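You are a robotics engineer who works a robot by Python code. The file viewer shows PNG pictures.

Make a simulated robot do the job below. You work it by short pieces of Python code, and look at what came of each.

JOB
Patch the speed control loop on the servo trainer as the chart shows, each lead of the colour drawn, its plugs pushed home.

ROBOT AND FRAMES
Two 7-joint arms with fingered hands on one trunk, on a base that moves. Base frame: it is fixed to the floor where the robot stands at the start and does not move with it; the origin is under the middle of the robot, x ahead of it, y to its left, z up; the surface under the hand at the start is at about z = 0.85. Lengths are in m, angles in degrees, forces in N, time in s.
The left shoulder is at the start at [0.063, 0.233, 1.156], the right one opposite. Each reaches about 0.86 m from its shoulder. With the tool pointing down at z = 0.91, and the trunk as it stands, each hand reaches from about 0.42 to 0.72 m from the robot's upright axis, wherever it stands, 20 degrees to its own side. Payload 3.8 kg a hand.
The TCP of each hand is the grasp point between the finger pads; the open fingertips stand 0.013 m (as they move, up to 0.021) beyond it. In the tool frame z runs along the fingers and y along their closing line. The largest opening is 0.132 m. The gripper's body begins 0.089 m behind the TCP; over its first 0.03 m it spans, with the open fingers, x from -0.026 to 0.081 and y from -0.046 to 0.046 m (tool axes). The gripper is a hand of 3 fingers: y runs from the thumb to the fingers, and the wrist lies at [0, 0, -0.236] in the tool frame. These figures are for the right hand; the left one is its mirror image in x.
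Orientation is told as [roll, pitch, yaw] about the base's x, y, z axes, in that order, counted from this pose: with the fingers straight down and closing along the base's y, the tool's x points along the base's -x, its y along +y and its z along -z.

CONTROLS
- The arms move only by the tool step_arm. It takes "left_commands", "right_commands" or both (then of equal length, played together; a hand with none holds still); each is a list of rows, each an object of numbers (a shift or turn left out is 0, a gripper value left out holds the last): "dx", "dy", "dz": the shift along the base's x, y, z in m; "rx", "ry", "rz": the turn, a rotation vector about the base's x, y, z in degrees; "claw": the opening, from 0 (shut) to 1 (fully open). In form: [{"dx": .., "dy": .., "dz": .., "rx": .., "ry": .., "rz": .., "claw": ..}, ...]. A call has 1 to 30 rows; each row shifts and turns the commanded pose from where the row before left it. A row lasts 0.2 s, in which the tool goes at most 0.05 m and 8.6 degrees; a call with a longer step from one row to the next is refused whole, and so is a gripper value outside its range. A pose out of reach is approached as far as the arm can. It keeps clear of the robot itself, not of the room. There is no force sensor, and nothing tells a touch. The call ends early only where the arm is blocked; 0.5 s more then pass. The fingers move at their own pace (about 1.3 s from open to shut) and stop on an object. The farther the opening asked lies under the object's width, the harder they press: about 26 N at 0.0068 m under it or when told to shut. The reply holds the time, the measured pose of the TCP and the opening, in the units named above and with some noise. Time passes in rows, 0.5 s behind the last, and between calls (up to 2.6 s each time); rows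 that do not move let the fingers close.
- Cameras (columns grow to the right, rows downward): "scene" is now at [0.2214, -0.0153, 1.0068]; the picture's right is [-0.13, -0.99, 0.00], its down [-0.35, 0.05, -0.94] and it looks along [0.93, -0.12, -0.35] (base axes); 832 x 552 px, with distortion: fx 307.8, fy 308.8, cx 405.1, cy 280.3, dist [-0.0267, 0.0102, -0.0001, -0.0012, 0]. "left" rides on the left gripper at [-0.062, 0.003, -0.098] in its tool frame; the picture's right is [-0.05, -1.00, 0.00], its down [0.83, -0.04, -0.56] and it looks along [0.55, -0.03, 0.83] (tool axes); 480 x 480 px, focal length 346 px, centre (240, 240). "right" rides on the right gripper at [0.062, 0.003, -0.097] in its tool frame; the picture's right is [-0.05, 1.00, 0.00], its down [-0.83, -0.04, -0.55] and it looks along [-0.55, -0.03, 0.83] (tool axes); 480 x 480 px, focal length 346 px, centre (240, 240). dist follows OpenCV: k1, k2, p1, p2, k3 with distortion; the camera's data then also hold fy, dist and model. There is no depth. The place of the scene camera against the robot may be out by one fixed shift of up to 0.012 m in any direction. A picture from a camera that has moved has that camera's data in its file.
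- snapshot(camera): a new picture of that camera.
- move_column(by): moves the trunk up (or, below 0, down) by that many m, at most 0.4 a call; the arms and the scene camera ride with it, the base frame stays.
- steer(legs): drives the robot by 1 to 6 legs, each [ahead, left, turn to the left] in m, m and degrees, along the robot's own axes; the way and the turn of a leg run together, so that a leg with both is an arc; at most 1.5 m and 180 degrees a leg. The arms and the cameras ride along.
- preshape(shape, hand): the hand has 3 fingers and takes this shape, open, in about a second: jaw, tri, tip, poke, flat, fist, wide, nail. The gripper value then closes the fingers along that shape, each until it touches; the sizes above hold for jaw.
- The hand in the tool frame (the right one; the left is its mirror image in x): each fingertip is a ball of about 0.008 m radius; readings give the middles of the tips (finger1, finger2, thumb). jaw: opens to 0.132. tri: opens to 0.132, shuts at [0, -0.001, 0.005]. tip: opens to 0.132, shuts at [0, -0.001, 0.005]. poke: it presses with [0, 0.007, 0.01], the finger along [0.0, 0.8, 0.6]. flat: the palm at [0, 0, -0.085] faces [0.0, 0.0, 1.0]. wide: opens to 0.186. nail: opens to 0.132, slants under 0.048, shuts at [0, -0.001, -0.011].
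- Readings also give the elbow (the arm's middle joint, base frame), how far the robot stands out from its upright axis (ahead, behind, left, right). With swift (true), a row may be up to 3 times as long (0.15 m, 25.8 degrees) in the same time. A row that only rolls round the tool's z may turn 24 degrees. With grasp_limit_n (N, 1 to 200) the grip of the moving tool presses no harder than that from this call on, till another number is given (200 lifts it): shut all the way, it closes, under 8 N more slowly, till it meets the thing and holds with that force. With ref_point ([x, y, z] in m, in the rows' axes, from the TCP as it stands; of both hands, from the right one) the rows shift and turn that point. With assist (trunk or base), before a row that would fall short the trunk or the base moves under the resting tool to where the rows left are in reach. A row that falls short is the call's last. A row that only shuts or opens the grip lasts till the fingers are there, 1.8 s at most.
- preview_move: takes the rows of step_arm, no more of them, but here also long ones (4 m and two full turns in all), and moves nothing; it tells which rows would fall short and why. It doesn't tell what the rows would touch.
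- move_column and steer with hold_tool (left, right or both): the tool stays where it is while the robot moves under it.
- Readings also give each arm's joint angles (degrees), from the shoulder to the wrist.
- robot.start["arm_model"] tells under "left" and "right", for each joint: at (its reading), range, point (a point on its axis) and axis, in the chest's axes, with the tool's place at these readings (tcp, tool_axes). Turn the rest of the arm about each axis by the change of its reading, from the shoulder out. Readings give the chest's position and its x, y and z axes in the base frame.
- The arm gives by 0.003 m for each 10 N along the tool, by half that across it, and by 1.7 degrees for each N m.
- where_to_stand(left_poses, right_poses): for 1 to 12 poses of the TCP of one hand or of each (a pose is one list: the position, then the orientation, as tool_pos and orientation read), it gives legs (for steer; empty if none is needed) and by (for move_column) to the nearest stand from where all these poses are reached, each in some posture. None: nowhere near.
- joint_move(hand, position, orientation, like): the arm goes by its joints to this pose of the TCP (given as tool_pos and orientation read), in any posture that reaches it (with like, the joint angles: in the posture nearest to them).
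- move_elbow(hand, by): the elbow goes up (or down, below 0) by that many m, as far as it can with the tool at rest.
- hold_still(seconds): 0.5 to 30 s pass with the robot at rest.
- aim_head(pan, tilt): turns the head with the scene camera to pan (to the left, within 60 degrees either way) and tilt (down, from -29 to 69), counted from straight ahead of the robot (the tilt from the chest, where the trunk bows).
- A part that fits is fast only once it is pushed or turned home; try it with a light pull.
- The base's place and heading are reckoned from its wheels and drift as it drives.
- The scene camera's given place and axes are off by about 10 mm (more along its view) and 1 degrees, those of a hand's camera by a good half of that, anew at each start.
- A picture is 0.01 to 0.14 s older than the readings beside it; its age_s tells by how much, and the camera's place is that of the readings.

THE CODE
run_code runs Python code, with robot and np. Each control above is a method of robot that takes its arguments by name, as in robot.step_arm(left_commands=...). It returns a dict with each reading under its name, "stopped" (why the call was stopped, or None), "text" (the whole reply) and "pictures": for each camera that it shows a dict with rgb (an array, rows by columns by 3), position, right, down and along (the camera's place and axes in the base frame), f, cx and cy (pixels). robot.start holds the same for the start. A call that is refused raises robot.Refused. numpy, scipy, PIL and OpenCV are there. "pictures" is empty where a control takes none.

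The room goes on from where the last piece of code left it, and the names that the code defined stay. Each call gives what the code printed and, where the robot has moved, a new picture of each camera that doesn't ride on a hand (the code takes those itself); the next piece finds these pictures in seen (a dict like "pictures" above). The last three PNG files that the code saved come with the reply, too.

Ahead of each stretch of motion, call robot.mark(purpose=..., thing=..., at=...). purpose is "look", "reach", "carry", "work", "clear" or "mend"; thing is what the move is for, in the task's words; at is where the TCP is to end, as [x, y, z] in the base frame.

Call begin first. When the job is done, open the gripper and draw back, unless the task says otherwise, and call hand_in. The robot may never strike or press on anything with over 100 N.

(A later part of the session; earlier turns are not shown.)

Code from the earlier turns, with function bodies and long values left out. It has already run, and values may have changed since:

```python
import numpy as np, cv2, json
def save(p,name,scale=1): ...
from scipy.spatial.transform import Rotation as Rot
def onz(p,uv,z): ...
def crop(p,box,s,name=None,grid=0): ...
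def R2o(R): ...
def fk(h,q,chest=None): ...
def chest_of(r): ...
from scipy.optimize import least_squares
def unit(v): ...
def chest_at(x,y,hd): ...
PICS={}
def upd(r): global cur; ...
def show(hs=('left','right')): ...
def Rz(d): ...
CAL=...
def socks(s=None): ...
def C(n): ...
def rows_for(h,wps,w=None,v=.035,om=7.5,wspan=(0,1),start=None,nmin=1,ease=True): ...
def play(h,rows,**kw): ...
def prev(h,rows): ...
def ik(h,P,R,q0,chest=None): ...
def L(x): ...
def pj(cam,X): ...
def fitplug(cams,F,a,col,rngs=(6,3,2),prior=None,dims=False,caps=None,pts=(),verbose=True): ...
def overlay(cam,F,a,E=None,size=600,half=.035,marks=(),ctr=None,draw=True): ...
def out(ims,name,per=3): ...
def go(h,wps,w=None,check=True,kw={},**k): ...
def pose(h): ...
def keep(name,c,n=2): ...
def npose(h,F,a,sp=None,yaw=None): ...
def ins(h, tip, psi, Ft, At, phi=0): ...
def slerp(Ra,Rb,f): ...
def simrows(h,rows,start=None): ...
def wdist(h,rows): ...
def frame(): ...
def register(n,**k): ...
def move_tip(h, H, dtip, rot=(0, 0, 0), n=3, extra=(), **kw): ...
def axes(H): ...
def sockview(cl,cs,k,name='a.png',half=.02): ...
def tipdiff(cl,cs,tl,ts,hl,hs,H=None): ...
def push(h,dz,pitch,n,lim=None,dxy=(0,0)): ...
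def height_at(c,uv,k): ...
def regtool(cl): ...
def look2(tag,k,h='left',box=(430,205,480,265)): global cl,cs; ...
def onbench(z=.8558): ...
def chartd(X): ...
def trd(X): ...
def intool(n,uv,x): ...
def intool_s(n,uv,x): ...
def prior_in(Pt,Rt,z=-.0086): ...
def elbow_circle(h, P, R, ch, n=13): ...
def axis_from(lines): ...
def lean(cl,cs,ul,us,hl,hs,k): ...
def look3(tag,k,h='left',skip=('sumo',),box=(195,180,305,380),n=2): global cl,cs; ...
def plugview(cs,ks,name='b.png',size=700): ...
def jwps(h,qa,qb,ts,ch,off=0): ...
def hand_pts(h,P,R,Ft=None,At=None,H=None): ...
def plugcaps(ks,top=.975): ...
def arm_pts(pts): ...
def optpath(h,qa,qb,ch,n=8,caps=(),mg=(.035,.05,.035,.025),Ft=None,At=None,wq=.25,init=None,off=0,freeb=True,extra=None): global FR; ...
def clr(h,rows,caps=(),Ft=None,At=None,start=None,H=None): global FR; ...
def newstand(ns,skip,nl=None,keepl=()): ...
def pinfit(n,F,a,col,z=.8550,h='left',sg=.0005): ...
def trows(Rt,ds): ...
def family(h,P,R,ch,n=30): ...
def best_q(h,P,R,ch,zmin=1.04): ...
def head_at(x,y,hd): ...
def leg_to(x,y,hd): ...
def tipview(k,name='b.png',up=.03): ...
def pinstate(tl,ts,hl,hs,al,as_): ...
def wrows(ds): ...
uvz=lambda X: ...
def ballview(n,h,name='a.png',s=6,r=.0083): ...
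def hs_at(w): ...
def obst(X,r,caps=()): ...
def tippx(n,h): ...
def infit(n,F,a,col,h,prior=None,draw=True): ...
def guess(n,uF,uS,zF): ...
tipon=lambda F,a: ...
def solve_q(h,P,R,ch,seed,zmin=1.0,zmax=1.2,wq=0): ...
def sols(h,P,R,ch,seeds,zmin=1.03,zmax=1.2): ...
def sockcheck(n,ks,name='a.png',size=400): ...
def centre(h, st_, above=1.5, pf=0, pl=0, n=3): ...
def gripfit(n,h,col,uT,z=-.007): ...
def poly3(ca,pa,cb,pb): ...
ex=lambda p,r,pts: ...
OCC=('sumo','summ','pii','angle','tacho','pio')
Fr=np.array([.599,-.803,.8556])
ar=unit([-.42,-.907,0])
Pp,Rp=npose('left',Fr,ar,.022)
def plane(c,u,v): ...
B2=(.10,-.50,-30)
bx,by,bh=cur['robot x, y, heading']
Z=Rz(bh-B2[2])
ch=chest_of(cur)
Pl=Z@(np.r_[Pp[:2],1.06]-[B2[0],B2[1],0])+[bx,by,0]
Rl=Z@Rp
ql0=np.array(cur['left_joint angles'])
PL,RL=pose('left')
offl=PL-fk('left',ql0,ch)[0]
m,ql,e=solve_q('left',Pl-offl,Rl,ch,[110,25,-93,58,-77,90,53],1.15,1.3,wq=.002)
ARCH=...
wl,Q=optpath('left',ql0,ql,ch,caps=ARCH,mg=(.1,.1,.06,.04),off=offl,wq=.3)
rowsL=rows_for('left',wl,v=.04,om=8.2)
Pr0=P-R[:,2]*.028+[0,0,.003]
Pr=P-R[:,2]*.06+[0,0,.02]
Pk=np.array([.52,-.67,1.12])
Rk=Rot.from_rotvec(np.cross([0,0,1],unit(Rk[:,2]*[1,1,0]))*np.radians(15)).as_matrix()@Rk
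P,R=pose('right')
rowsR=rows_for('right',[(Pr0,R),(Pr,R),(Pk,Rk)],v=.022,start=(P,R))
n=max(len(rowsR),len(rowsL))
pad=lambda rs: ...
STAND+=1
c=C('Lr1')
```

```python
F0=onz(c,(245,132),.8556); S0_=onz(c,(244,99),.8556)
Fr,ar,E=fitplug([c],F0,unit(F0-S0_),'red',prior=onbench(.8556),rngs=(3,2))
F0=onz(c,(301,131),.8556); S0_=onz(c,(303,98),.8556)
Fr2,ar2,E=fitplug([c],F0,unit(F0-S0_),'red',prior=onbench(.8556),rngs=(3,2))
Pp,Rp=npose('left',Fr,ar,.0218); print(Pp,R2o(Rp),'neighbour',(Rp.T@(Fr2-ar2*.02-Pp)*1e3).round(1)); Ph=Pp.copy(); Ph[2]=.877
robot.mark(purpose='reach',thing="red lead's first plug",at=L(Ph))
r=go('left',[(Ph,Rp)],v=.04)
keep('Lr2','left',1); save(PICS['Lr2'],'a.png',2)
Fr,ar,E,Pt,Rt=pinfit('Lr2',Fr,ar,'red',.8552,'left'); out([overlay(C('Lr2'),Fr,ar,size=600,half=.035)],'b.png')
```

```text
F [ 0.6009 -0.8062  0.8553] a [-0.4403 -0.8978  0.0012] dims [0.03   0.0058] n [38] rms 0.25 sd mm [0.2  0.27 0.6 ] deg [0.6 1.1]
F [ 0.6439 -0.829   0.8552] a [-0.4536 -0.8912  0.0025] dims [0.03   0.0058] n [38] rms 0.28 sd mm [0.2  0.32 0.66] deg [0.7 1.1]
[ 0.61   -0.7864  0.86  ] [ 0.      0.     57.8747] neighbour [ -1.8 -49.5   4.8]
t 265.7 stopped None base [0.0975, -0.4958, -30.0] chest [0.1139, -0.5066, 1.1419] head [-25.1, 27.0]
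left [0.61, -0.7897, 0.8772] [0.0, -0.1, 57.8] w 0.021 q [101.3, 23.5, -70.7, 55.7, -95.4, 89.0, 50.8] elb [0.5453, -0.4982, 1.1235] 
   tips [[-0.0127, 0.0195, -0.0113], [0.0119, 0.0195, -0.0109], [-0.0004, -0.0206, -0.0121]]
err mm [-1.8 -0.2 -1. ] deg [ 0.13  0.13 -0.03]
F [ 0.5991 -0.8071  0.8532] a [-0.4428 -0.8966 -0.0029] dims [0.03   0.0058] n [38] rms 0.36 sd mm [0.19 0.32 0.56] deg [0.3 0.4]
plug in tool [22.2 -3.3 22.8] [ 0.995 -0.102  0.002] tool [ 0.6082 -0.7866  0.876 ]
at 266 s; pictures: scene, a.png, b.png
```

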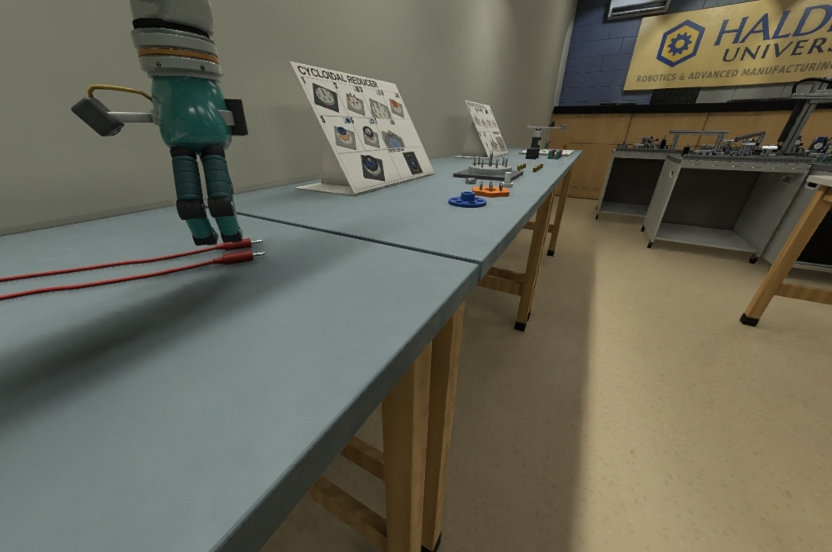

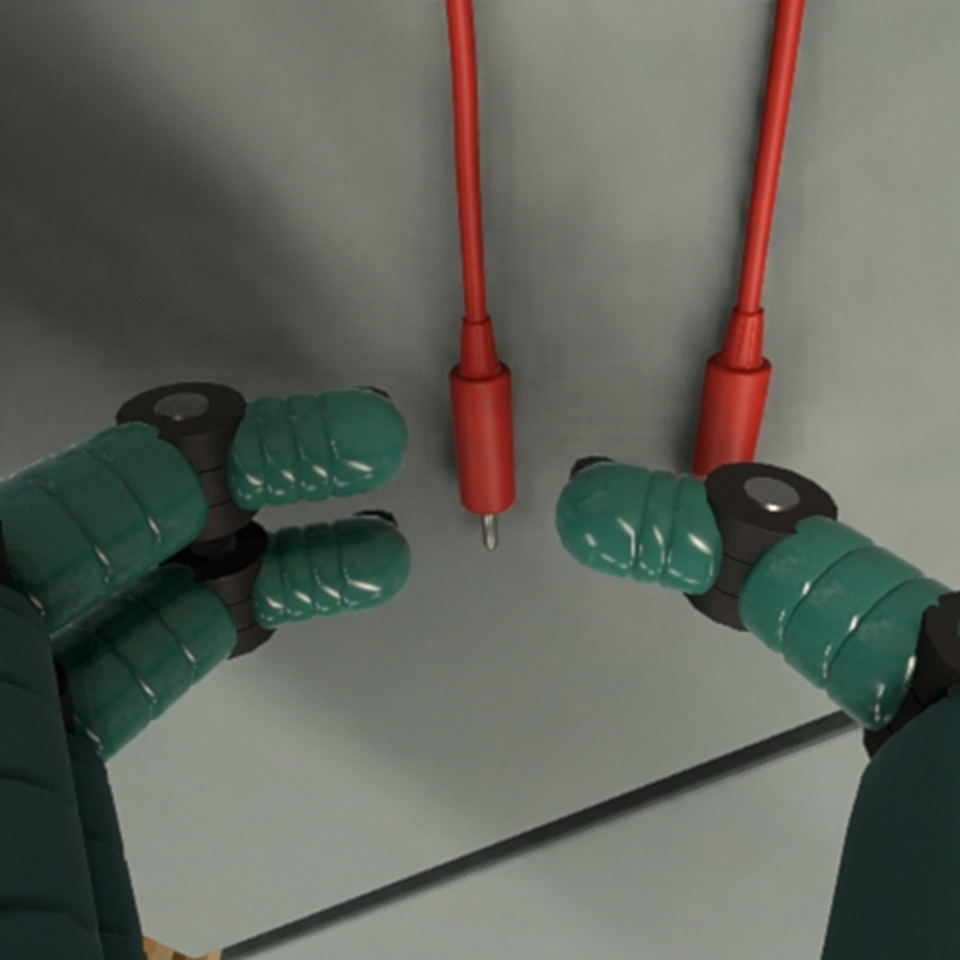

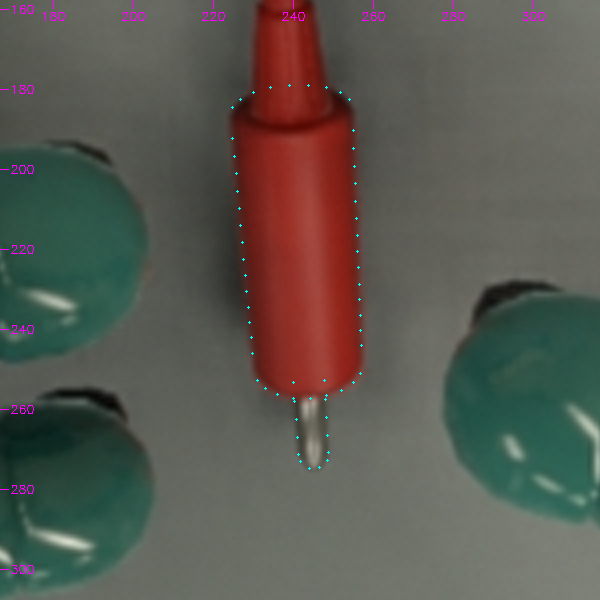

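```python
robot.mark(purpose='reach',thing="red lead's first plug",at=L(Pt+[0,0,-.03]))
rows=trows(Rt,[(0,.4,10),(0,0,9),(0,0,6),(0,0,2.5)]); rows[0]['claw']=.0185/.132
r=play('left',rows); show(['left'])
keep('Lr3','left',1); save(PICS['Lr3'],'a.png',2)
Fr,ar,E,Pt,Rt=pinfit('Lr3',Fr,ar,'red',.8552,'left')
```

```text
t 266.8 stopped None base [0.0975, -0.4958, -30.0] chest [0.1139, -0.5067, 1.1419] head [-25.1, 27.0]
left [0.6077, -0.7905, 0.8493] [0.0, -0.1, 57.8] w 0.0176 q [99.2, 22.4, -71.8, 54.6, -96.6, 86.6, 50.3] elb [0.5367, -0.4989, 1.1113] 
   tips [[-0.0125, 0.0171, -0.0097], [0.0123, 0.0176, -0.0097], [0.0003, -0.0176, -0.0116]]
F [ 0.6004 -0.809   0.8537] a [-0.4452 -0.8954 -0.0042] dims [0.03   0.0058] n [38] rms 0.31 sd mm [0.16 0.27 0.36] deg [0.2 0.4]
plug in tool [21.6 -3.6 -5.1] [ 0.995 -0.101  0.002] tool [ 0.6089 -0.7888  0.8487]
at 267 s; pictures: scene, a.png
```

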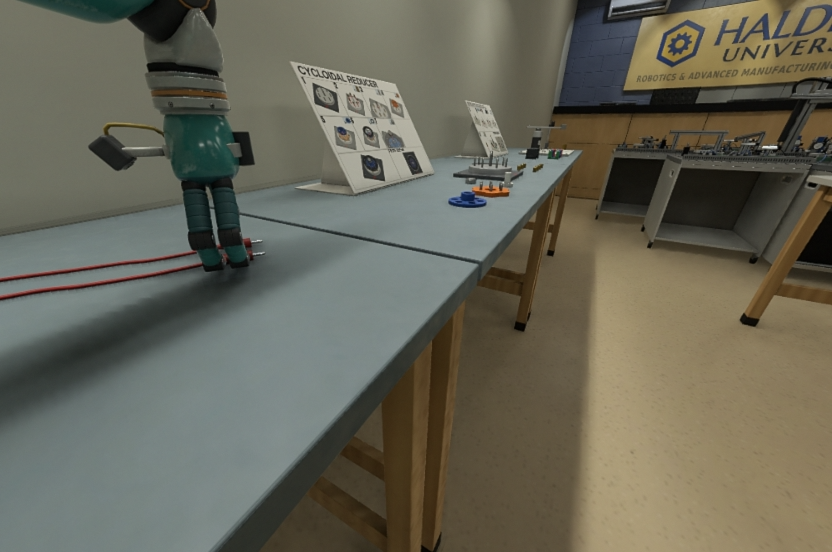

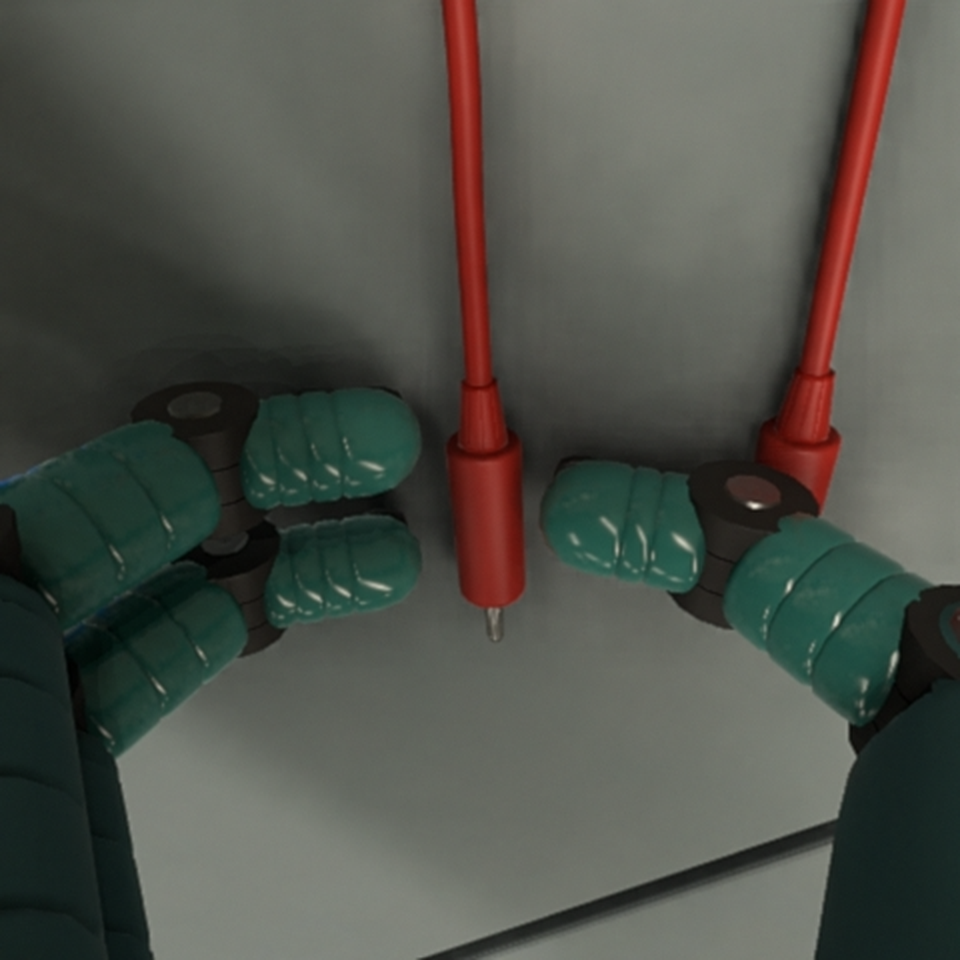

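```python
r=play('left',trows(Rt,[(0,-.5,4.5)])); show(['left'])
r=play('left',[dict(claw=0)],grasp_limit_n=5); show(['left'])
robot.mark(purpose='carry',thing="red lead's first plug",at=L(Pt+[0,0,.016]))
r=play('left',[dict(dz=.008),dict(dz=.009)]); show(['left'])
keep('Lr4','left',1); crop(C('Lr4'),(185,185,295,340),6,'a.png',10);
```

```text
t 267.3 stopped None base [0.0975, -0.4958, -30.0] chest [0.1136, -0.5065, 1.142] head [-25.1, 27.0]
left [0.6083, -0.7909, 0.8466] [0.0, 0.0, 57.8] w 0.0177 q [99.0, 22.2, -71.9, 54.4, -96.8, 86.2, 50.2] elb [0.5419, -0.4995, 1.1045] 
   tips [[-0.012, 0.0169, -0.0109], [0.0126, 0.0167, -0.0109], [0.0003, -0.0176, -0.0116]]
t 268.0 stopped None base [0.0975, -0.4958, -30.0] chest [0.1136, -0.5065, 1.1419] head [-25.1, 27.0]
left [0.6083, -0.791, 0.8466] [0.0, 0.0, 57.8] w 0.0083 q [99.0, 22.2, -71.9, 54.3, -96.8, 86.2, 50.2] elb [0.5419, -0.4995, 1.1045] 
   tips [[-0.0109, 0.0119, -0.0112], [0.0116, 0.0106, -0.011], [-0.0003, -0.0144, -0.0126]]
t 269.3 stopped None base [0.0975, -0.4958, -30.0] chest [0.1139, -0.5067, 1.1419] head [-25.1, 27.0]
left [0.6071, -0.7898, 0.8628] [0.0, -0.1, 57.8] w 0.008 q [100.2, 23.0, -71.4, 55.4, -96.0, 87.7, 50.6] elb [0.5418, -0.497, 1.1141] 
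   tips [[-0.0109, 0.0119, -0.0112], [0.0116, 0.0106, -0.011], [-0.0003, -0.0144, -0.0126]]
at 269 s; pictures: scene, a.png
```

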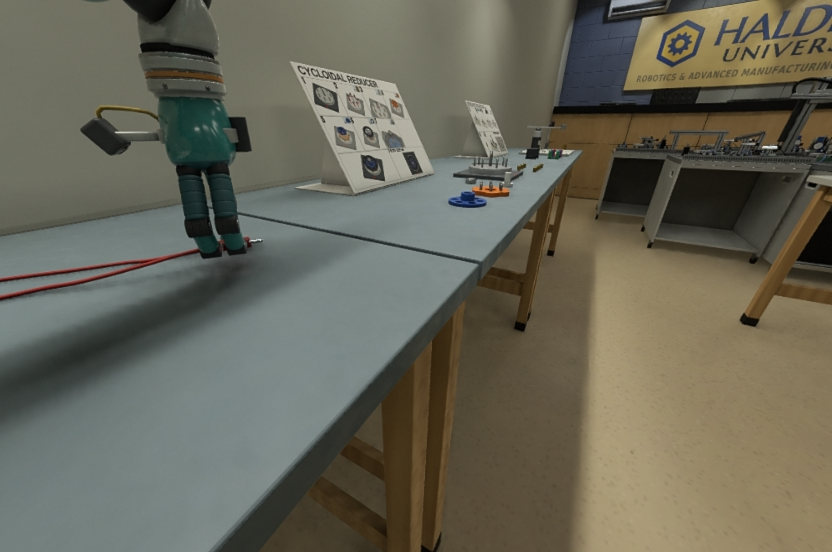

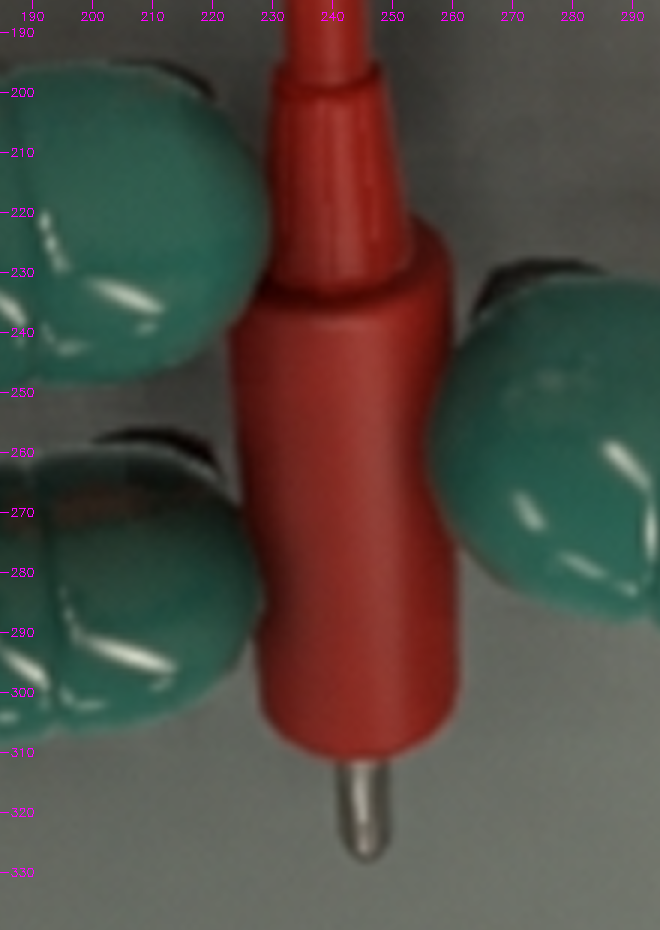

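```python
FtL,AtL,im=gripfit('Lr4','left','red',(245.5,323.5))
FtL=np.array([.0228,-.0036,-.0075]); AtL=unit([.994,-.105,0])
B3=(.08,-.31,12); ch3=chest_at(*B3); S=socks()
def hpose(P,psi,phi=0): return np.array(P,float),ins('left',[0,0,0],psi,FtL,AtL,phi)[1]
LW=[hpose([.40,.09,1.46],-30,8),hpose([.40,.09,1.28],-30,8),hpose([.45,.03,1.12],-50,8),hpose([.53,-.06,1.0],-70,4),ins('left',S['setp']+[0,0,.018],-76,FtL,AtL,2)]
q=[90,50,-50,100,100,-75,50]
for P_,R_ in LW:
    m,q,e=solve_q('left',P_,R_,ch3,q,.93,1.4,wq=.002); print(int(m),q.round(),'elbow',e.round(2),'wrist',(P_-.236*R_[:,2]).round(2))
    if P_[2]>1.4: qtop=q.copy()
bx,by,bh=cur['robot x, y, heading']; Z=Rz(bh-B3[2]); back=lambda P_,R_:(Z@(P_-[B3[0],B3[1],0])+[bx,by,0],Z@R_)
Ptop,Rtop=back(*LW[0]); print(Ptop,Rtop[:,2])
```

```text
grip F [22.2 -3.  -8.2] a [ 0.996 -0.09   0.002]
38 [ 69.  95.  25.  96. 117. -76.  89.] elbow [0.11 0.25 1.21] wrist [0.2  0.21 1.49]
20 [ 16.  74.  59. 123. 114. -63.  82.] elbow [0.04 0.26 1.06] wrist [0.2  0.21 1.31]
22 [ 15.  63.  29. 121. 124. -55.  45.] elbow [0.05 0.23 0.99] wrist [0.3  0.21 1.15]
38 [ 37.  47.  -3.  99. 126. -66.  19.] elbow [0.16 0.18 0.93] wrist [0.45 0.16 1.02]
33 [ 45.  44. -18.  88. 131. -64.   6.] elbow [0.21 0.16 0.93] wrist [0.5  0.11 0.96]
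[ 0.603  -0.4127  1.46  ] [ 0.306  -0.9418 -0.1392]
at 269 s; pictures: none, as the robot has not moved
```

```python
P,R=pose('left'); ch=chest_of(cur); q0=np.array(cur['left_joint angles']); off=P-fk('left',q0,ch)[0]; print(off)
P1=P+[.01,.025,.06]; q1=ik('left',P1-off,R,q0)
def ex(p,r,pts):
    t=-(r@AtL); g=p+unit(t*[1,1,0]+r[:,2]*[1,1,0]*.5+1e-9)*.08
    k=np.clip((1.43-p[2])/.1,0,1)
    return [k*max(0,g[1]+.63)*150,k*max(0,.56-g[0])*150]
wps,Q=optpath('left',q1,qtop,ch,n=10,caps=ARCH,Ft=FtL,At=AtL,mg=(.05,.06,.05,.04),off=off,wq=.35,extra=ex)
for p,r in wps: print(p.round(3),'pin',(r@AtL).round(2),'fingers',r[:,2].round(2))
wps[-1]=(Ptop,Rtop)
rows=rows_for('left',[(P1,R)]+wps,v=.035,om=8); print(len(rows))
long=rows_for('left',[(P1,R)]+wps+[back(*w) for w in LW[1:]],v=.08,om=14,ease=False); prev('left',long)
```

```text
[ 0.0014  0.0008 -0.0015]
[102.  40. -65.  63. -74.  92.  60.] [ 0.621 -0.736  0.975] elb [ 0.58 -0.42  1.16]
[ 99.  51. -61.  65. -55.  88.  69.] [ 0.625 -0.709  1.028] elb [ 0.59 -0.36  1.16]
[ 93.  61. -58.  71. -37.  80.  79.] [ 0.631 -0.684  1.082] elb [ 0.59 -0.29  1.16]
[ 86.  71. -54.  80. -20.  68.  88.] [ 0.639 -0.658  1.137] elb [ 0.58 -0.23  1.15]
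[ 77.  82. -49.  94.  -2.  50.  95.] [ 0.639 -0.634  1.192] elb [ 0.55 -0.17  1.16]
[ 66.  93. -38. 110.  21.  30.  96.] [ 0.636 -0.611  1.249] elb [ 0.52 -0.12  1.18]
[ 52. 101. -17. 122.  53.   9.  91.] [ 0.627 -0.592  1.309] elb [ 0.49 -0.09  1.21]
[ 48.  94.  12. 123.  87. -25.  80.] [ 0.619 -0.563  1.371] elb [ 0.5  -0.09  1.18]
[ 55.  92.  25. 112. 107. -53.  82.] [ 0.611 -0.494  1.428] elb [ 0.5  -0.1   1.19]
[ 63.  98.  28.  96. 120. -73.  87.] [ 0.602 -0.416  1.467] elb [ 0.49 -0.09  1.22]
[ 0.621 -0.736  0.975] pin [-0.15 -0.96  0.23] fingers [-0.29 -0.18 -0.94]
[ 0.625 -0.709  1.028] pin [ 0.21 -0.91  0.35] fingers [-0.49 -0.41 -0.77]
[ 0.631 -0.684  1.082] pin [ 0.54 -0.77  0.33] fingers [-0.57 -0.63 -0.52]
[ 0.639 -0.658  1.137] pin [ 0.8  -0.57  0.19] fingers [-0.52 -0.82 -0.25]
[ 0.639 -0.634  1.192] pin [ 0.93 -0.36 -0.06] fingers [-0.36 -0.93  0.01]
[ 0.636 -0.611  1.249] pin [ 0.92 -0.17 -0.35] fingers [-0.12 -0.98  0.18]
[ 0.627 -0.592  1.309] pin [ 0.78 -0.03 -0.63] fingers [ 0.14 -0.97  0.22]
[ 0.619 -0.563  1.371] pin [ 0.53  0.05 -0.85] fingers [ 0.31 -0.94  0.14]
[ 0.611 -0.494  1.428] pin [ 0.25  0.09 -0.96] fingers [ 0.33 -0.94 -0.  ]
[ 0.602 -0.416  1.467] pin [-0.03  0.13 -0.99] fingers [ 0.31 -0.94 -0.13]
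33
25 rows: left hand would fall short: row 16, 17, 18, 19, 20 (row 16: joint 2, 7 at its end (1 is at the shoulder); short by 0.005 m and 1.0 degrees; another posture of the arm reaches the last pose; with assist the robot looks for a place from which the rows are in reach)
left fingertips at the last pose, as now bent (base frame): [[0.596, -0.672, 0.967], [0.598, -0.672, 0.943], [0.575, -0.659, 0.952]]
at 269 s; pictures: scene
```

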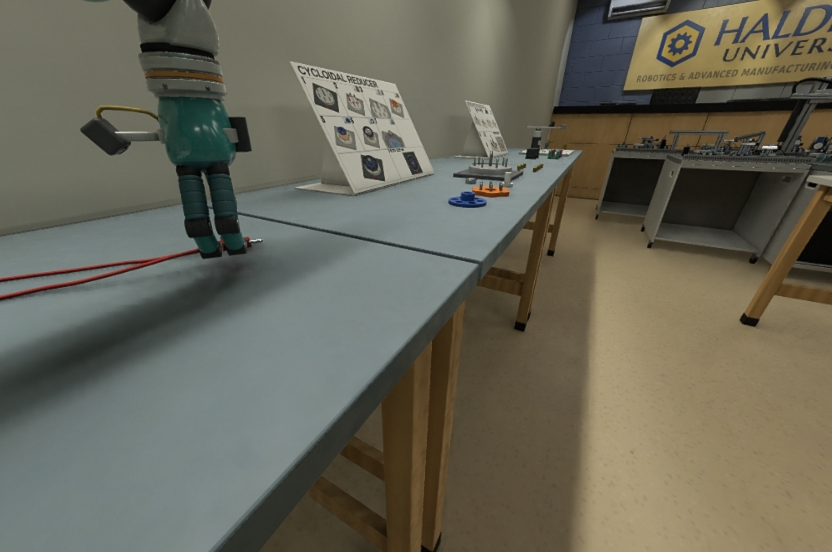

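```python
def q7fix(h,P,R,ch,seed,q7):
    def f(q):
        p,r,pts=fk(h,q,ch); return np.r_[(p-P)*300,Rot.from_matrix(r@R.T).as_rotvec()*60,(q[6]-q7)*.3]
    q=least_squares(f,np.array(seed,float),max_nfev=40,x_scale=30).x; p,r,pts=fk(h,q,ch); X,rr=arm_pts(pts); return q,pts[3],obst(X,rr)[1].min()
FR=frame()
for b in[(.08,-.31,12),(.06,-.27,5),(.06,-.27,15)]:
  c_=chest_at(*b); hd=head_at(*b); print(b,'view',[int(np.degrees(np.arctan2(S[k][1]-hd[1],S[k][0]-hd[0]))) for k in('setp','sump')])
  for k,psi in(('setp',-40),('setp',-50),('setp',-60),('sump',-55),('sump',-65)):
    P_,R_=ins('left',S[k]+[0,0,-.0137],psi,FtL,AtL,5); o=[]
    for q7 in(-165,-152):
        q,e,cb=q7fix('left',P_,R_,c_,[30,45,-10,105,-50,35,-160],q7); o.append('%s %s bench %.3f'%(q.round().astype(int),e.round(2),cb))
    print('  ',k,psi,' | '.join(o))
```

```text
(0.08, -0.31, 12) view [28, 45]
   setp -40 [  42   64  -45  117  -52   -4 -165] [0.16 0.22 0.99] bench 0.062 | [  44   65  -48  117  -64   -6 -152] [0.16 0.22 1.  ] bench 0.065
   setp -50 [  36   55  -30  110  -57   20 -165] [0.15 0.2  0.95] bench 0.048 | [  29   41  -15  109  -78   35 -152] [0.13 0.15 0.89] bench 0.022
   setp -60 [  35   44  -17  101  -63   44 -165] [0.16 0.16 0.91] bench 0.027 | [  33   17    8  101  -90   73 -156] [0.17 0.04 0.84] bench -0.006
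   sump -55 [  12   53  -12  124  -62   32 -165] [0.04 0.19 0.93] bench 0.059 | [  13   14   13  124  -90   73 -152] [0.05 0.02 0.82] bench 0.037
   sump -65 [  16   44   -5  117  -63   53 -165] [0.06 0.16 0.89] bench 0.040 | [  22    5   23  118  -90   94 -154] [ 0.11 -0.02  0.81] bench 0.019
(0.06, -0.27, 5) view [24, 39]
   setp -40 [  43   68  -51  121  -50  -16 -165] [0.2  0.26 1.01] bench 0.067 | [  52   72  -62  121  -59  -22 -152] [0.22 0.26 1.04] bench 0.075
   setp -50 [  34   60  -34  114  -55    8 -165] [0.18 0.24 0.97] bench 0.056 | [  31   56  -28  114  -70   13 -152] [0.17 0.23 0.95] bench 0.048
   setp -60 [  32   50  -20  106  -60   33 -165] [0.18 0.21 0.92] bench 0.036 | [  28   21    6  106  -90   63 -153] [0.17 0.09 0.84] bench -0.007
   sump -55 [   9   59  -16  129  -62   18 -165] [0.07 0.25 0.95] bench 0.061 | [   6   42   -4  129  -81   36 -152] [0.04 0.19 0.89] bench 0.050
   sump -65 [  12   49   -7  122  -62   40 -165] [0.07 0.22 0.91] bench 0.043 | [  16    9   19  123  -90   83 -153] [0.09 0.03 0.81] bench 0.019
(0.06, -0.27, 15) view [17, 30]
   setp -40 [  58   58  -61  113  -49  -11 -165] [0.18 0.24 1.  ] bench 0.065 | [  63   60  -69  113  -59  -16 -152] [0.19 0.25 1.02] bench 0.071
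   setp -50 [  49   52  -45  106  -55   13 -165] [0.16 0.23 0.96] bench 0.054 | [  44   46  -35  106  -73   20 -152] [0.15 0.21 0.93] bench 0.038
   setp -60 [  45   41  -29   97  -62   38 -165] [0.17 0.19 0.92] bench 0.032 | [  38   18   -4   97  -90   63 -156] [0.16 0.08 0.85] bench -0.000
   sump -55 [  29   58  -33  123  -59   18 -165] [0.06 0.25 0.95] bench 0.061 | [  22   45  -19  123  -78   33 -152] [0.04 0.2  0.89] bench 0.051
   sump -65 [  28   48  -22  115  -62   41 -165] [0.07 0.21 0.91] bench 0.043 | [  24   12    6  115  -90   79 -154] [0.08 0.05 0.82] bench 0.022
at 269 s; pictures: none, as the robot has not moved
```

```python
LW=[hpose([.42,.10,1.46],-25,8),hpose([.42,.10,1.28],-25,8),hpose([.46,.02,1.12],-38,8),hpose([.53,-.07,1.0],-49,4),ins('left',S['setp']+[0,0,.018],-52,FtL,AtL,2)]
q=[70,95,25,96,-63,76,-91]
for P_,R_ in LW:
    m,q,e=solve_q('left',P_,R_,ch3,q,.93,1.4,wq=.002); print(int(m),q.round(),'elbow',e.round(2),'wrist',(P_-.236*R_[:,2]).round(2))
    if P_[2]>1.4: qtop=q.copy()
Ptop,Rtop=back(*LW[0]); print(Ptop)
wps,Q=optpath('left',q1,qtop,ch,n=10,caps=ARCH,Ft=FtL,At=AtL,mg=(.05,.06,.05,.04),off=off,wq=.15,extra=ex)
for p,r in wps: print(p.round(3),'pin',(r@AtL).round(2),'fingers',r[:,2].round(2))
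wps[-1]=(Ptop,Rtop)
rows=rows_for('left',[(P1,R)]+wps,v=.035,om=8); print(len(rows)); prev('left',rows)
long=rows_for('left',[(P1,R)]+wps+[back(*w) for w in LW[1:]],v=.07,om=12,ease=False); prev('left',long)
```

```text
42 [ 69.  97.  22.  97. -67.  73. -90.] elbow [0.11 0.25 1.22] wrist [0.21 0.2  1.49]
20 [ 14.  77.  58. 123. -72.  59. -94.] elbow [0.04 0.26 1.07] wrist [0.21 0.2  1.31]
12 [  -5.   81.   32.  131.  -54.   25. -132.] elbow [-0.    0.25  1.09] wrist [0.28 0.16 1.15]
24 [  25.   52.   -4.  119.  -73.   36. -143.] elbow [0.1  0.19 0.93] wrist [0.38 0.11 1.02]
12 [  33.   50.  -21.  110.  -63.   28. -160.] elbow [0.14 0.18 0.93] wrist [0.42 0.07 0.96]
[ 0.6245 -0.4186  1.46  ]
[107.  38. -69.  79. -96.  95.  50.] [ 0.62 -0.74  0.98] elb [ 0.57 -0.44  1.18]
[111.  45. -68.  92. -99.  97.  44.] [ 0.622 -0.716  1.037] elb [ 0.58 -0.4   1.22]
[ 115.   53.  -67.  103. -102.   97.   36.] [ 0.623 -0.692  1.094] elb [ 0.58 -0.37  1.25]
[ 117.   60.  -62.  112. -104.   97.   25.] [ 0.624 -0.668  1.152] elb [ 0.58 -0.33  1.26]
[ 115.   66.  -52.  117. -106.   97.   11.] [ 0.624 -0.644  1.209] elb [ 0.57 -0.29  1.26]
[ 111.   72.  -40.  120. -106.   95.   -6.] [ 0.624 -0.62   1.266] elb [ 0.57 -0.25  1.26]
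[ 106.   76.  -27.  119. -103.   90.  -26.] [ 0.624 -0.595  1.324] elb [ 0.56 -0.22  1.25]
[101.  79. -15. 114. -98.  85. -46.] [ 0.624 -0.569  1.381] elb [ 0.56 -0.2   1.24]
[ 89.  87.   3. 108. -85.  80. -66.] [ 0.624 -0.495  1.429] elb [ 0.53 -0.15  1.22]
[ 73.  94.  21.  97. -70.  76. -88.] [ 0.623 -0.422  1.467] elb [ 0.5  -0.11  1.22]
[ 0.62 -0.74  0.98] pin [-0.61 -0.79 -0.09] fingers [ 0.17 -0.02 -0.99]
[ 0.622 -0.716  1.037] pin [-0.73 -0.65 -0.19] fingers [ 0.32 -0.08 -0.94]
[ 0.623 -0.692  1.094] pin [-0.8  -0.5  -0.32] fingers [ 0.45 -0.17 -0.87]
[ 0.624 -0.668  1.152] pin [-0.82 -0.34 -0.46] fingers [ 0.55 -0.28 -0.78]
[ 0.624 -0.644  1.209] pin [-0.78 -0.18 -0.6 ] fingers [ 0.61 -0.4  -0.68]
[ 0.624 -0.62   1.266] pin [-0.68 -0.04 -0.73] fingers [ 0.63 -0.53 -0.57]
[ 0.624 -0.595  1.324] pin [-0.54  0.08 -0.84] fingers [ 0.61 -0.65 -0.45]
[ 0.624 -0.569  1.381] pin [-0.36  0.16 -0.92] fingers [ 0.54 -0.77 -0.34]
[ 0.624 -0.495  1.429] pin [-0.21  0.15 -0.97] fingers [ 0.48 -0.85 -0.23]
[ 0.623 -0.422  1.467] pin [-0.05  0.12 -0.99] fingers [ 0.39 -0.91 -0.13]
24
24 rows: every row is in reach
left fingertips at the last pose, as now bent (base frame): [[0.631, -0.407, 1.475], [0.631, -0.404, 1.451], [0.607, -0.414, 1.461]]
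23 rows: every row is in reach
left fingertips at the last pose, as now bent (base frame): [[0.597, -0.668, 0.967], [0.599, -0.667, 0.943], [0.573, -0.664, 0.953]]
at 269 s; pictures: scene
```

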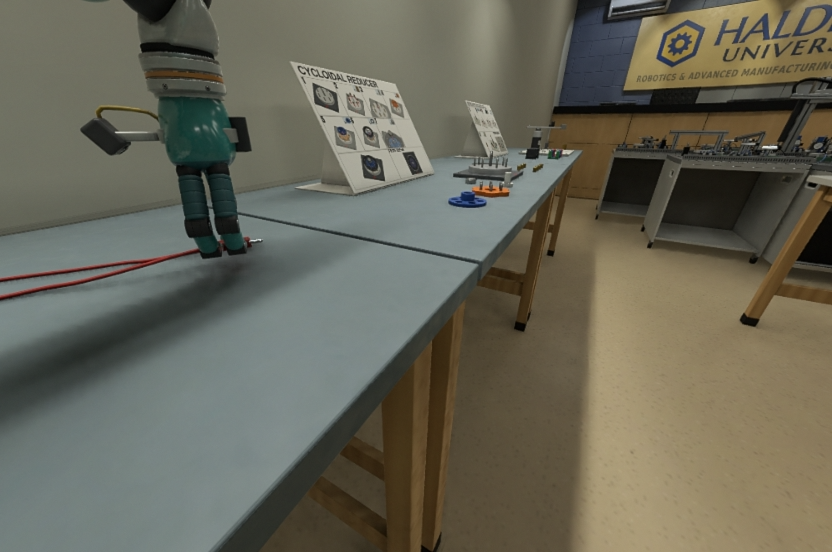

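```python
r=upd(robot.aim_head(pan=25,tilt=22))
robot.mark(purpose='carry',thing="red lead, lifted clear of the other leads",at=L(Ptop))
sr=simrows('left',rows); k=[i for i,(p,_) in enumerate(sr) if p[2]>1.365][0]+1; print(k,sr[k-1][0])
r=play('left',[dict(claw=0)]+rows[:k],grasp_limit_n=10); show(['left'])
keep('Lr5','left',1); save(PICS['Lr5'],'a.png',2)
```

```text
18 [ 0.624  -0.5699  1.3787]
t 275.7 stopped None base [0.0975, -0.4958, -30.0] chest [0.1148, -0.5065, 1.1417] head [25.0, 22.0]
left [0.6238, -0.5711, 1.3786] [-16.6, -68.8, -36.8] w 0.0066 q [117.3, 91.9, -41.7, 115.1, -89.6, 68.9, -44.2] elb [0.5165, -0.1524, 1.2777] 
   tips [[-0.0116, 0.0096, -0.0107], [0.012, 0.0104, -0.0109], [0.0004, -0.0128, -0.0117]]
at 276 s; pictures: scene, a.png
```

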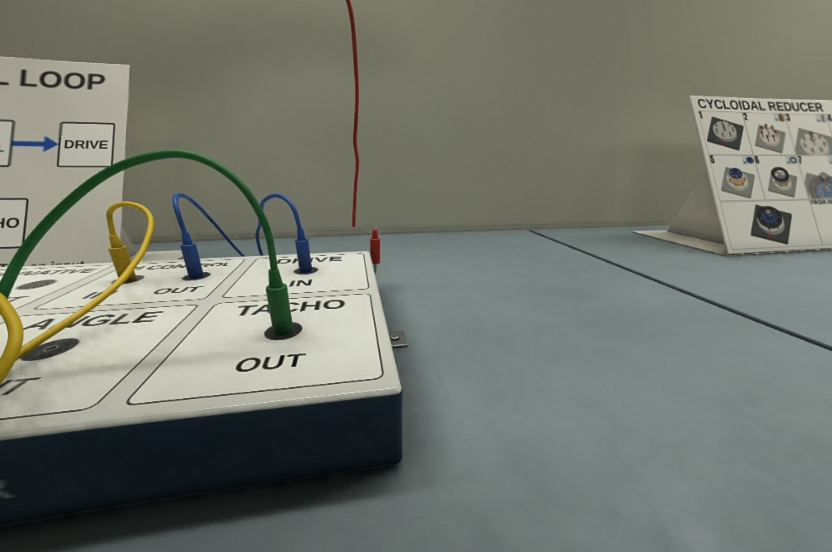

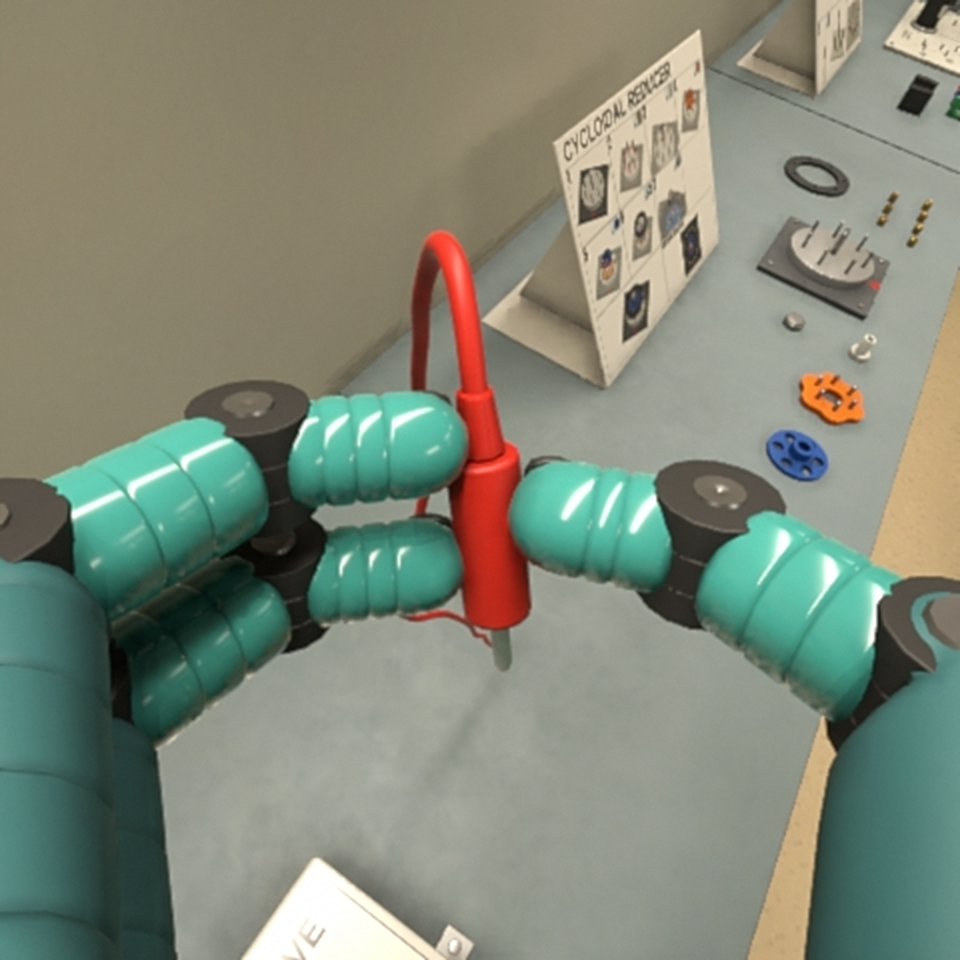

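```python
old=seen['scene']
keep('S6b','scene',1); keep('Lr6','left',1)
out([crop(old,(300,130,440,310),5,None,20),crop(C('S6b'),(300,130,440,310),5,None,20)],'a.png'); crop(C('Lr6'),(180,260,300,380),7,'b.png',10); print(cur['time'])
```

```text
275.7
at 280 s; pictures: a.png, b.png
```

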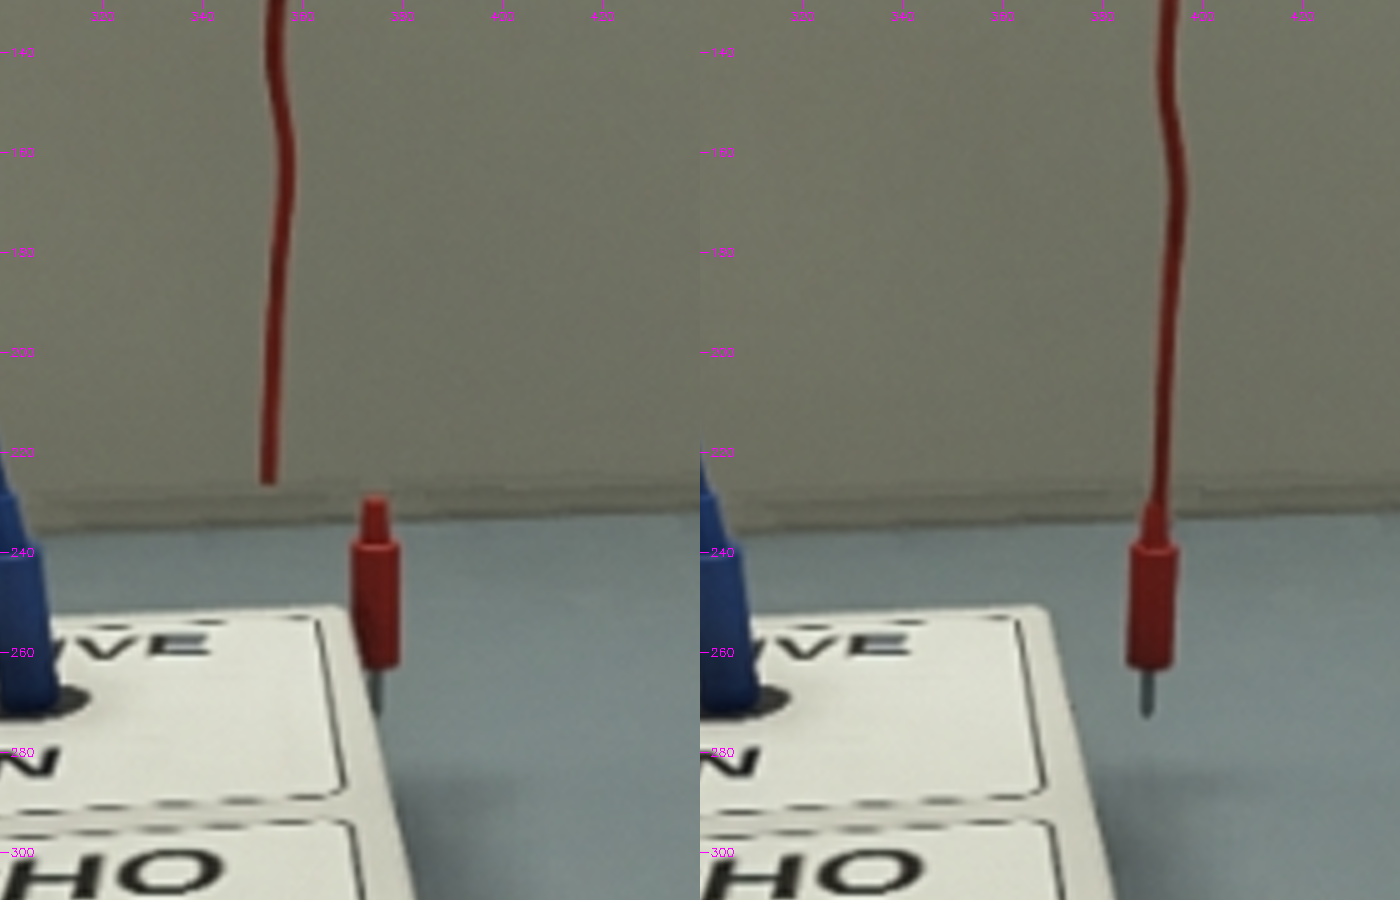

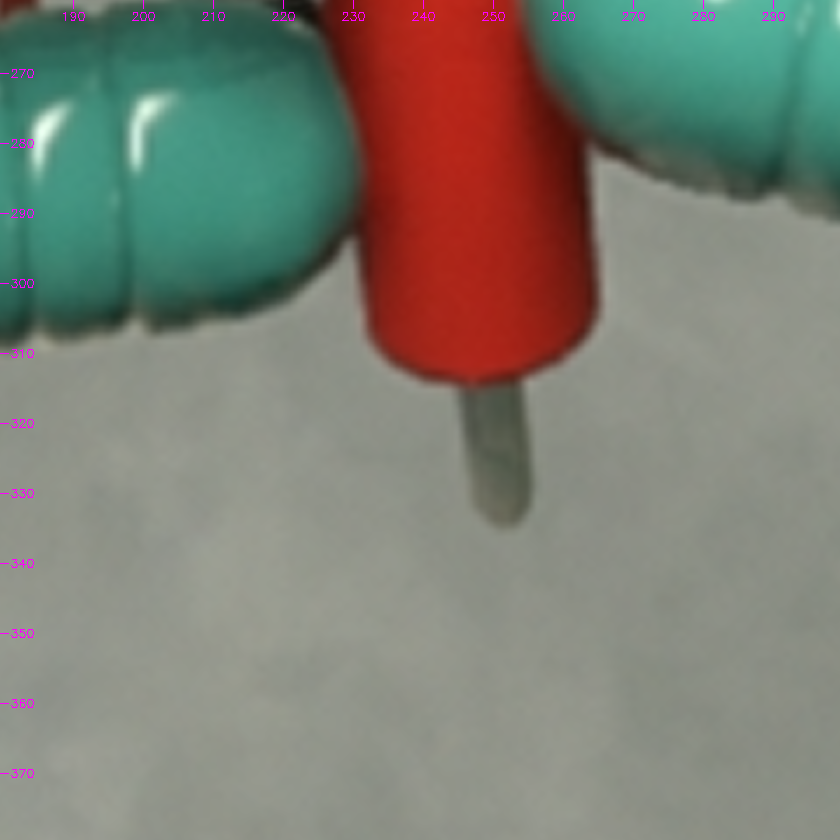

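```python
c=C('S6b'); T=onz(c,(389,273),.865); print(T,np.linalg.norm(np.diff(pj(c,np.array([T+[0,0,.0137],T+[0,0,.0437]])),axis=0)))
Ptop,Rtop=back(*hpose([.44,.10,1.54],-25,8)); print(Ptop)
P,R=pose('left')
rows=rows_for('left',[(np.array([.628,-.555,1.48]),slerp(R,Rtop,.45)),(Ptop,Rtop)],v=.025,om=6); prev('left',rows)
print(ik('left',Ptop,Rtop,cur['left_joint angles']).round())
```

```text
[ 0.6737 -0.5698  0.865 ] 23.816924272816642
[ 0.6394 -0.432   1.54  ]
12 rows: every row is in reach
left fingertips at the last pose, as now bent (base frame): [[0.643, -0.422, 1.555], [0.644, -0.418, 1.531], [0.622, -0.428, 1.541]]
[121.  94. -26.  81. -68.  78. -93.]
at 282 s; pictures: scene
```

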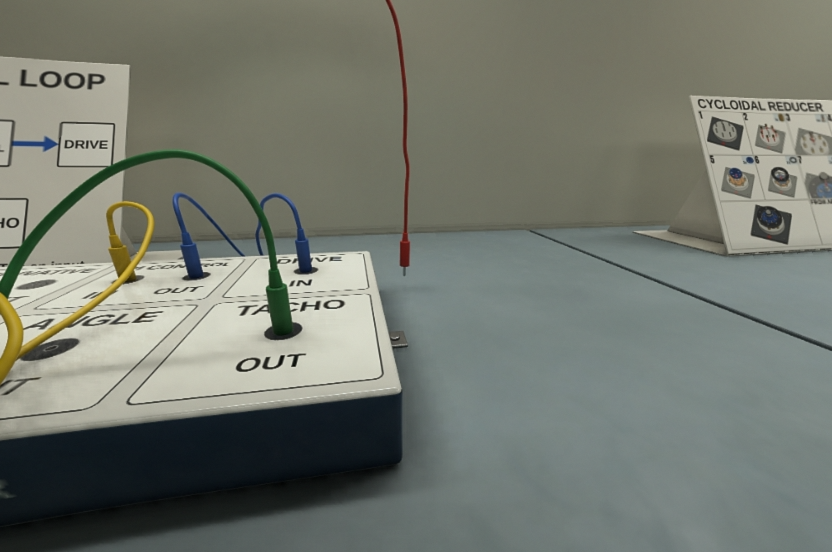

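```python
robot.mark(purpose='carry',thing="red lead, lifted clear of the other leads",at=L(Ptop))
r=play('left',rows); show(['left'])
keep('S6c','scene',1); keep('Lr7','left',1); out([PICS['S6c']['rgb'],cv2.resize(PICS['Lr7']['rgb'],(552,552))],'a.png')
```

```text
t 284.7 stopped None base [0.0975, -0.4958, -30.0] chest [0.1149, -0.5064, 1.1416] head [25.0, 22.0]
left [0.6371, -0.433, 1.5391] [35.4, -79.7, -102.6] w 0.0062 q [122.6, 94.5, -29.0, 80.9, -67.1, 77.8, -93.2] elb [0.4957, -0.1391, 1.2917] 
   tips [[-0.0116, 0.0096, -0.0107], [0.012, 0.0104, -0.0109], [0.0004, -0.0128, -0.0117]]
at 285 s; pictures: scene, a.png
```

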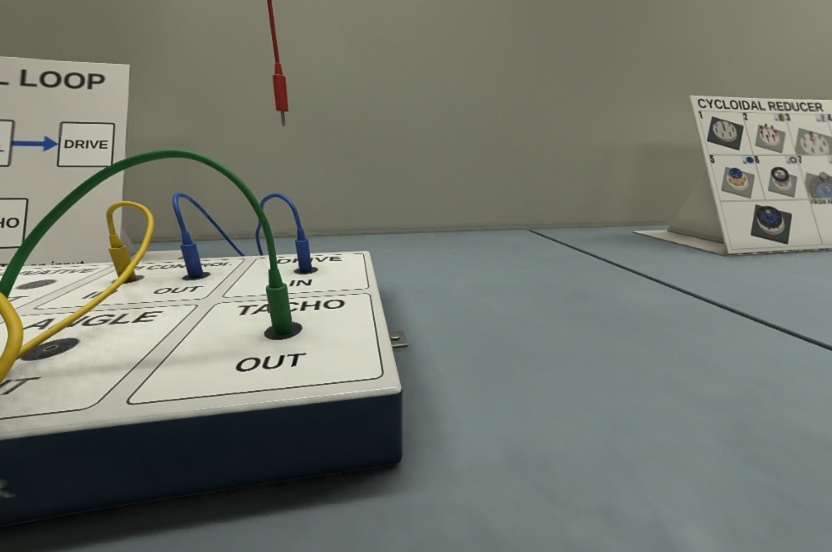

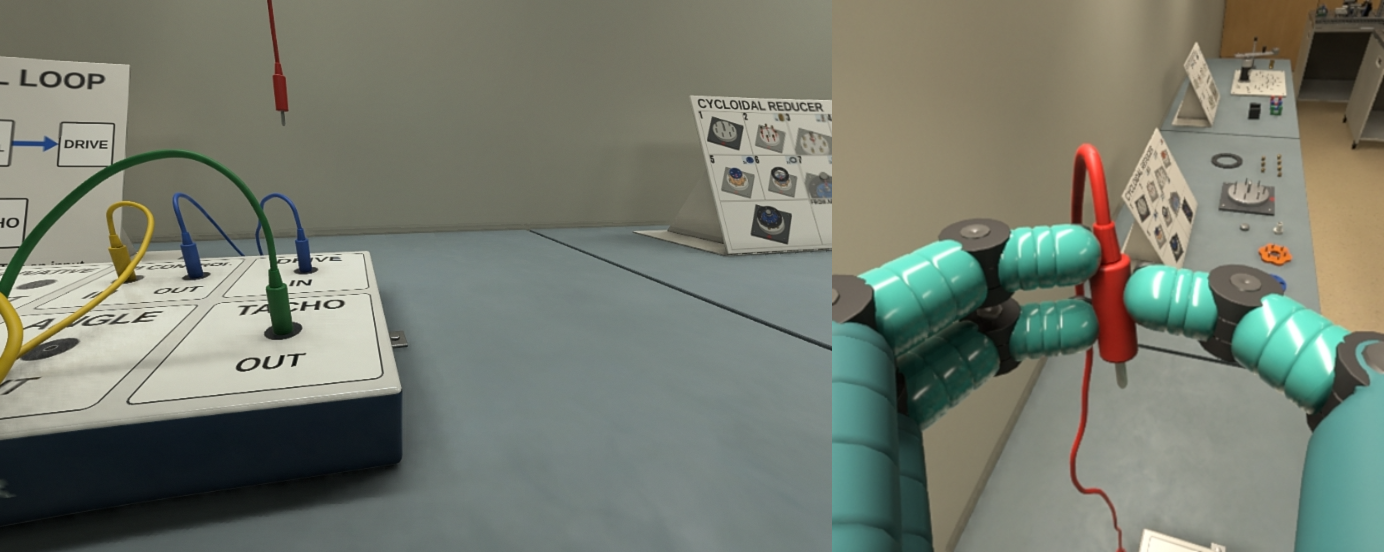

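```python
robot.mark(purpose='carry',thing="red lead, across the trainer",at=[.44,.10,1.54])
r=upd(robot.steer(legs=[leg_to(*B3)])); show()
STAND+=1; CAL['stand'][STAND]=CAL['stand'][STAND-1].copy()
keep('S7a','scene',1); keep('Lr8','left',1); out([PICS['S7a']['rgb'],cv2.resize(PICS['Lr8']['rgb'],(552,552))],'a.png'); crop(C('Lr8'),(185,185,295,345),6,'b.png',10);
```

```text
t 287.7 stopped None base [0.0824, -0.3141, 12.3] chest [0.0995, -0.3086, 1.142] head [25.0, 22.0]
left [0.4383, 0.0978, 1.5396] [35.3, -79.6, -60.1] w 0.0058 q [122.7, 94.5, -29.0, 81.0, -67.3, 77.8, -93.0] elb [0.1335, 0.2217, 1.2891] 
   tips [[-0.0116, 0.0096, -0.0107], [0.012, 0.0104, -0.0109], [0.0004, -0.0128, -0.0117]]
right [0.5388, -0.5206, 1.12] [19.6, 68.8, -98.7] w 0.0217 q [-24.6, 79.0, 56.5, 128.8, 129.2, -41.3, 48.3] elb [0.1856, -0.8635, 1.1177] 
   tips [[0.0118, 0.0192, -0.0106], [-0.0126, 0.0188, -0.0104], [-0.0003, -0.02, -0.0117]]
at 289 s; pictures: scene, a.png, b.png
```

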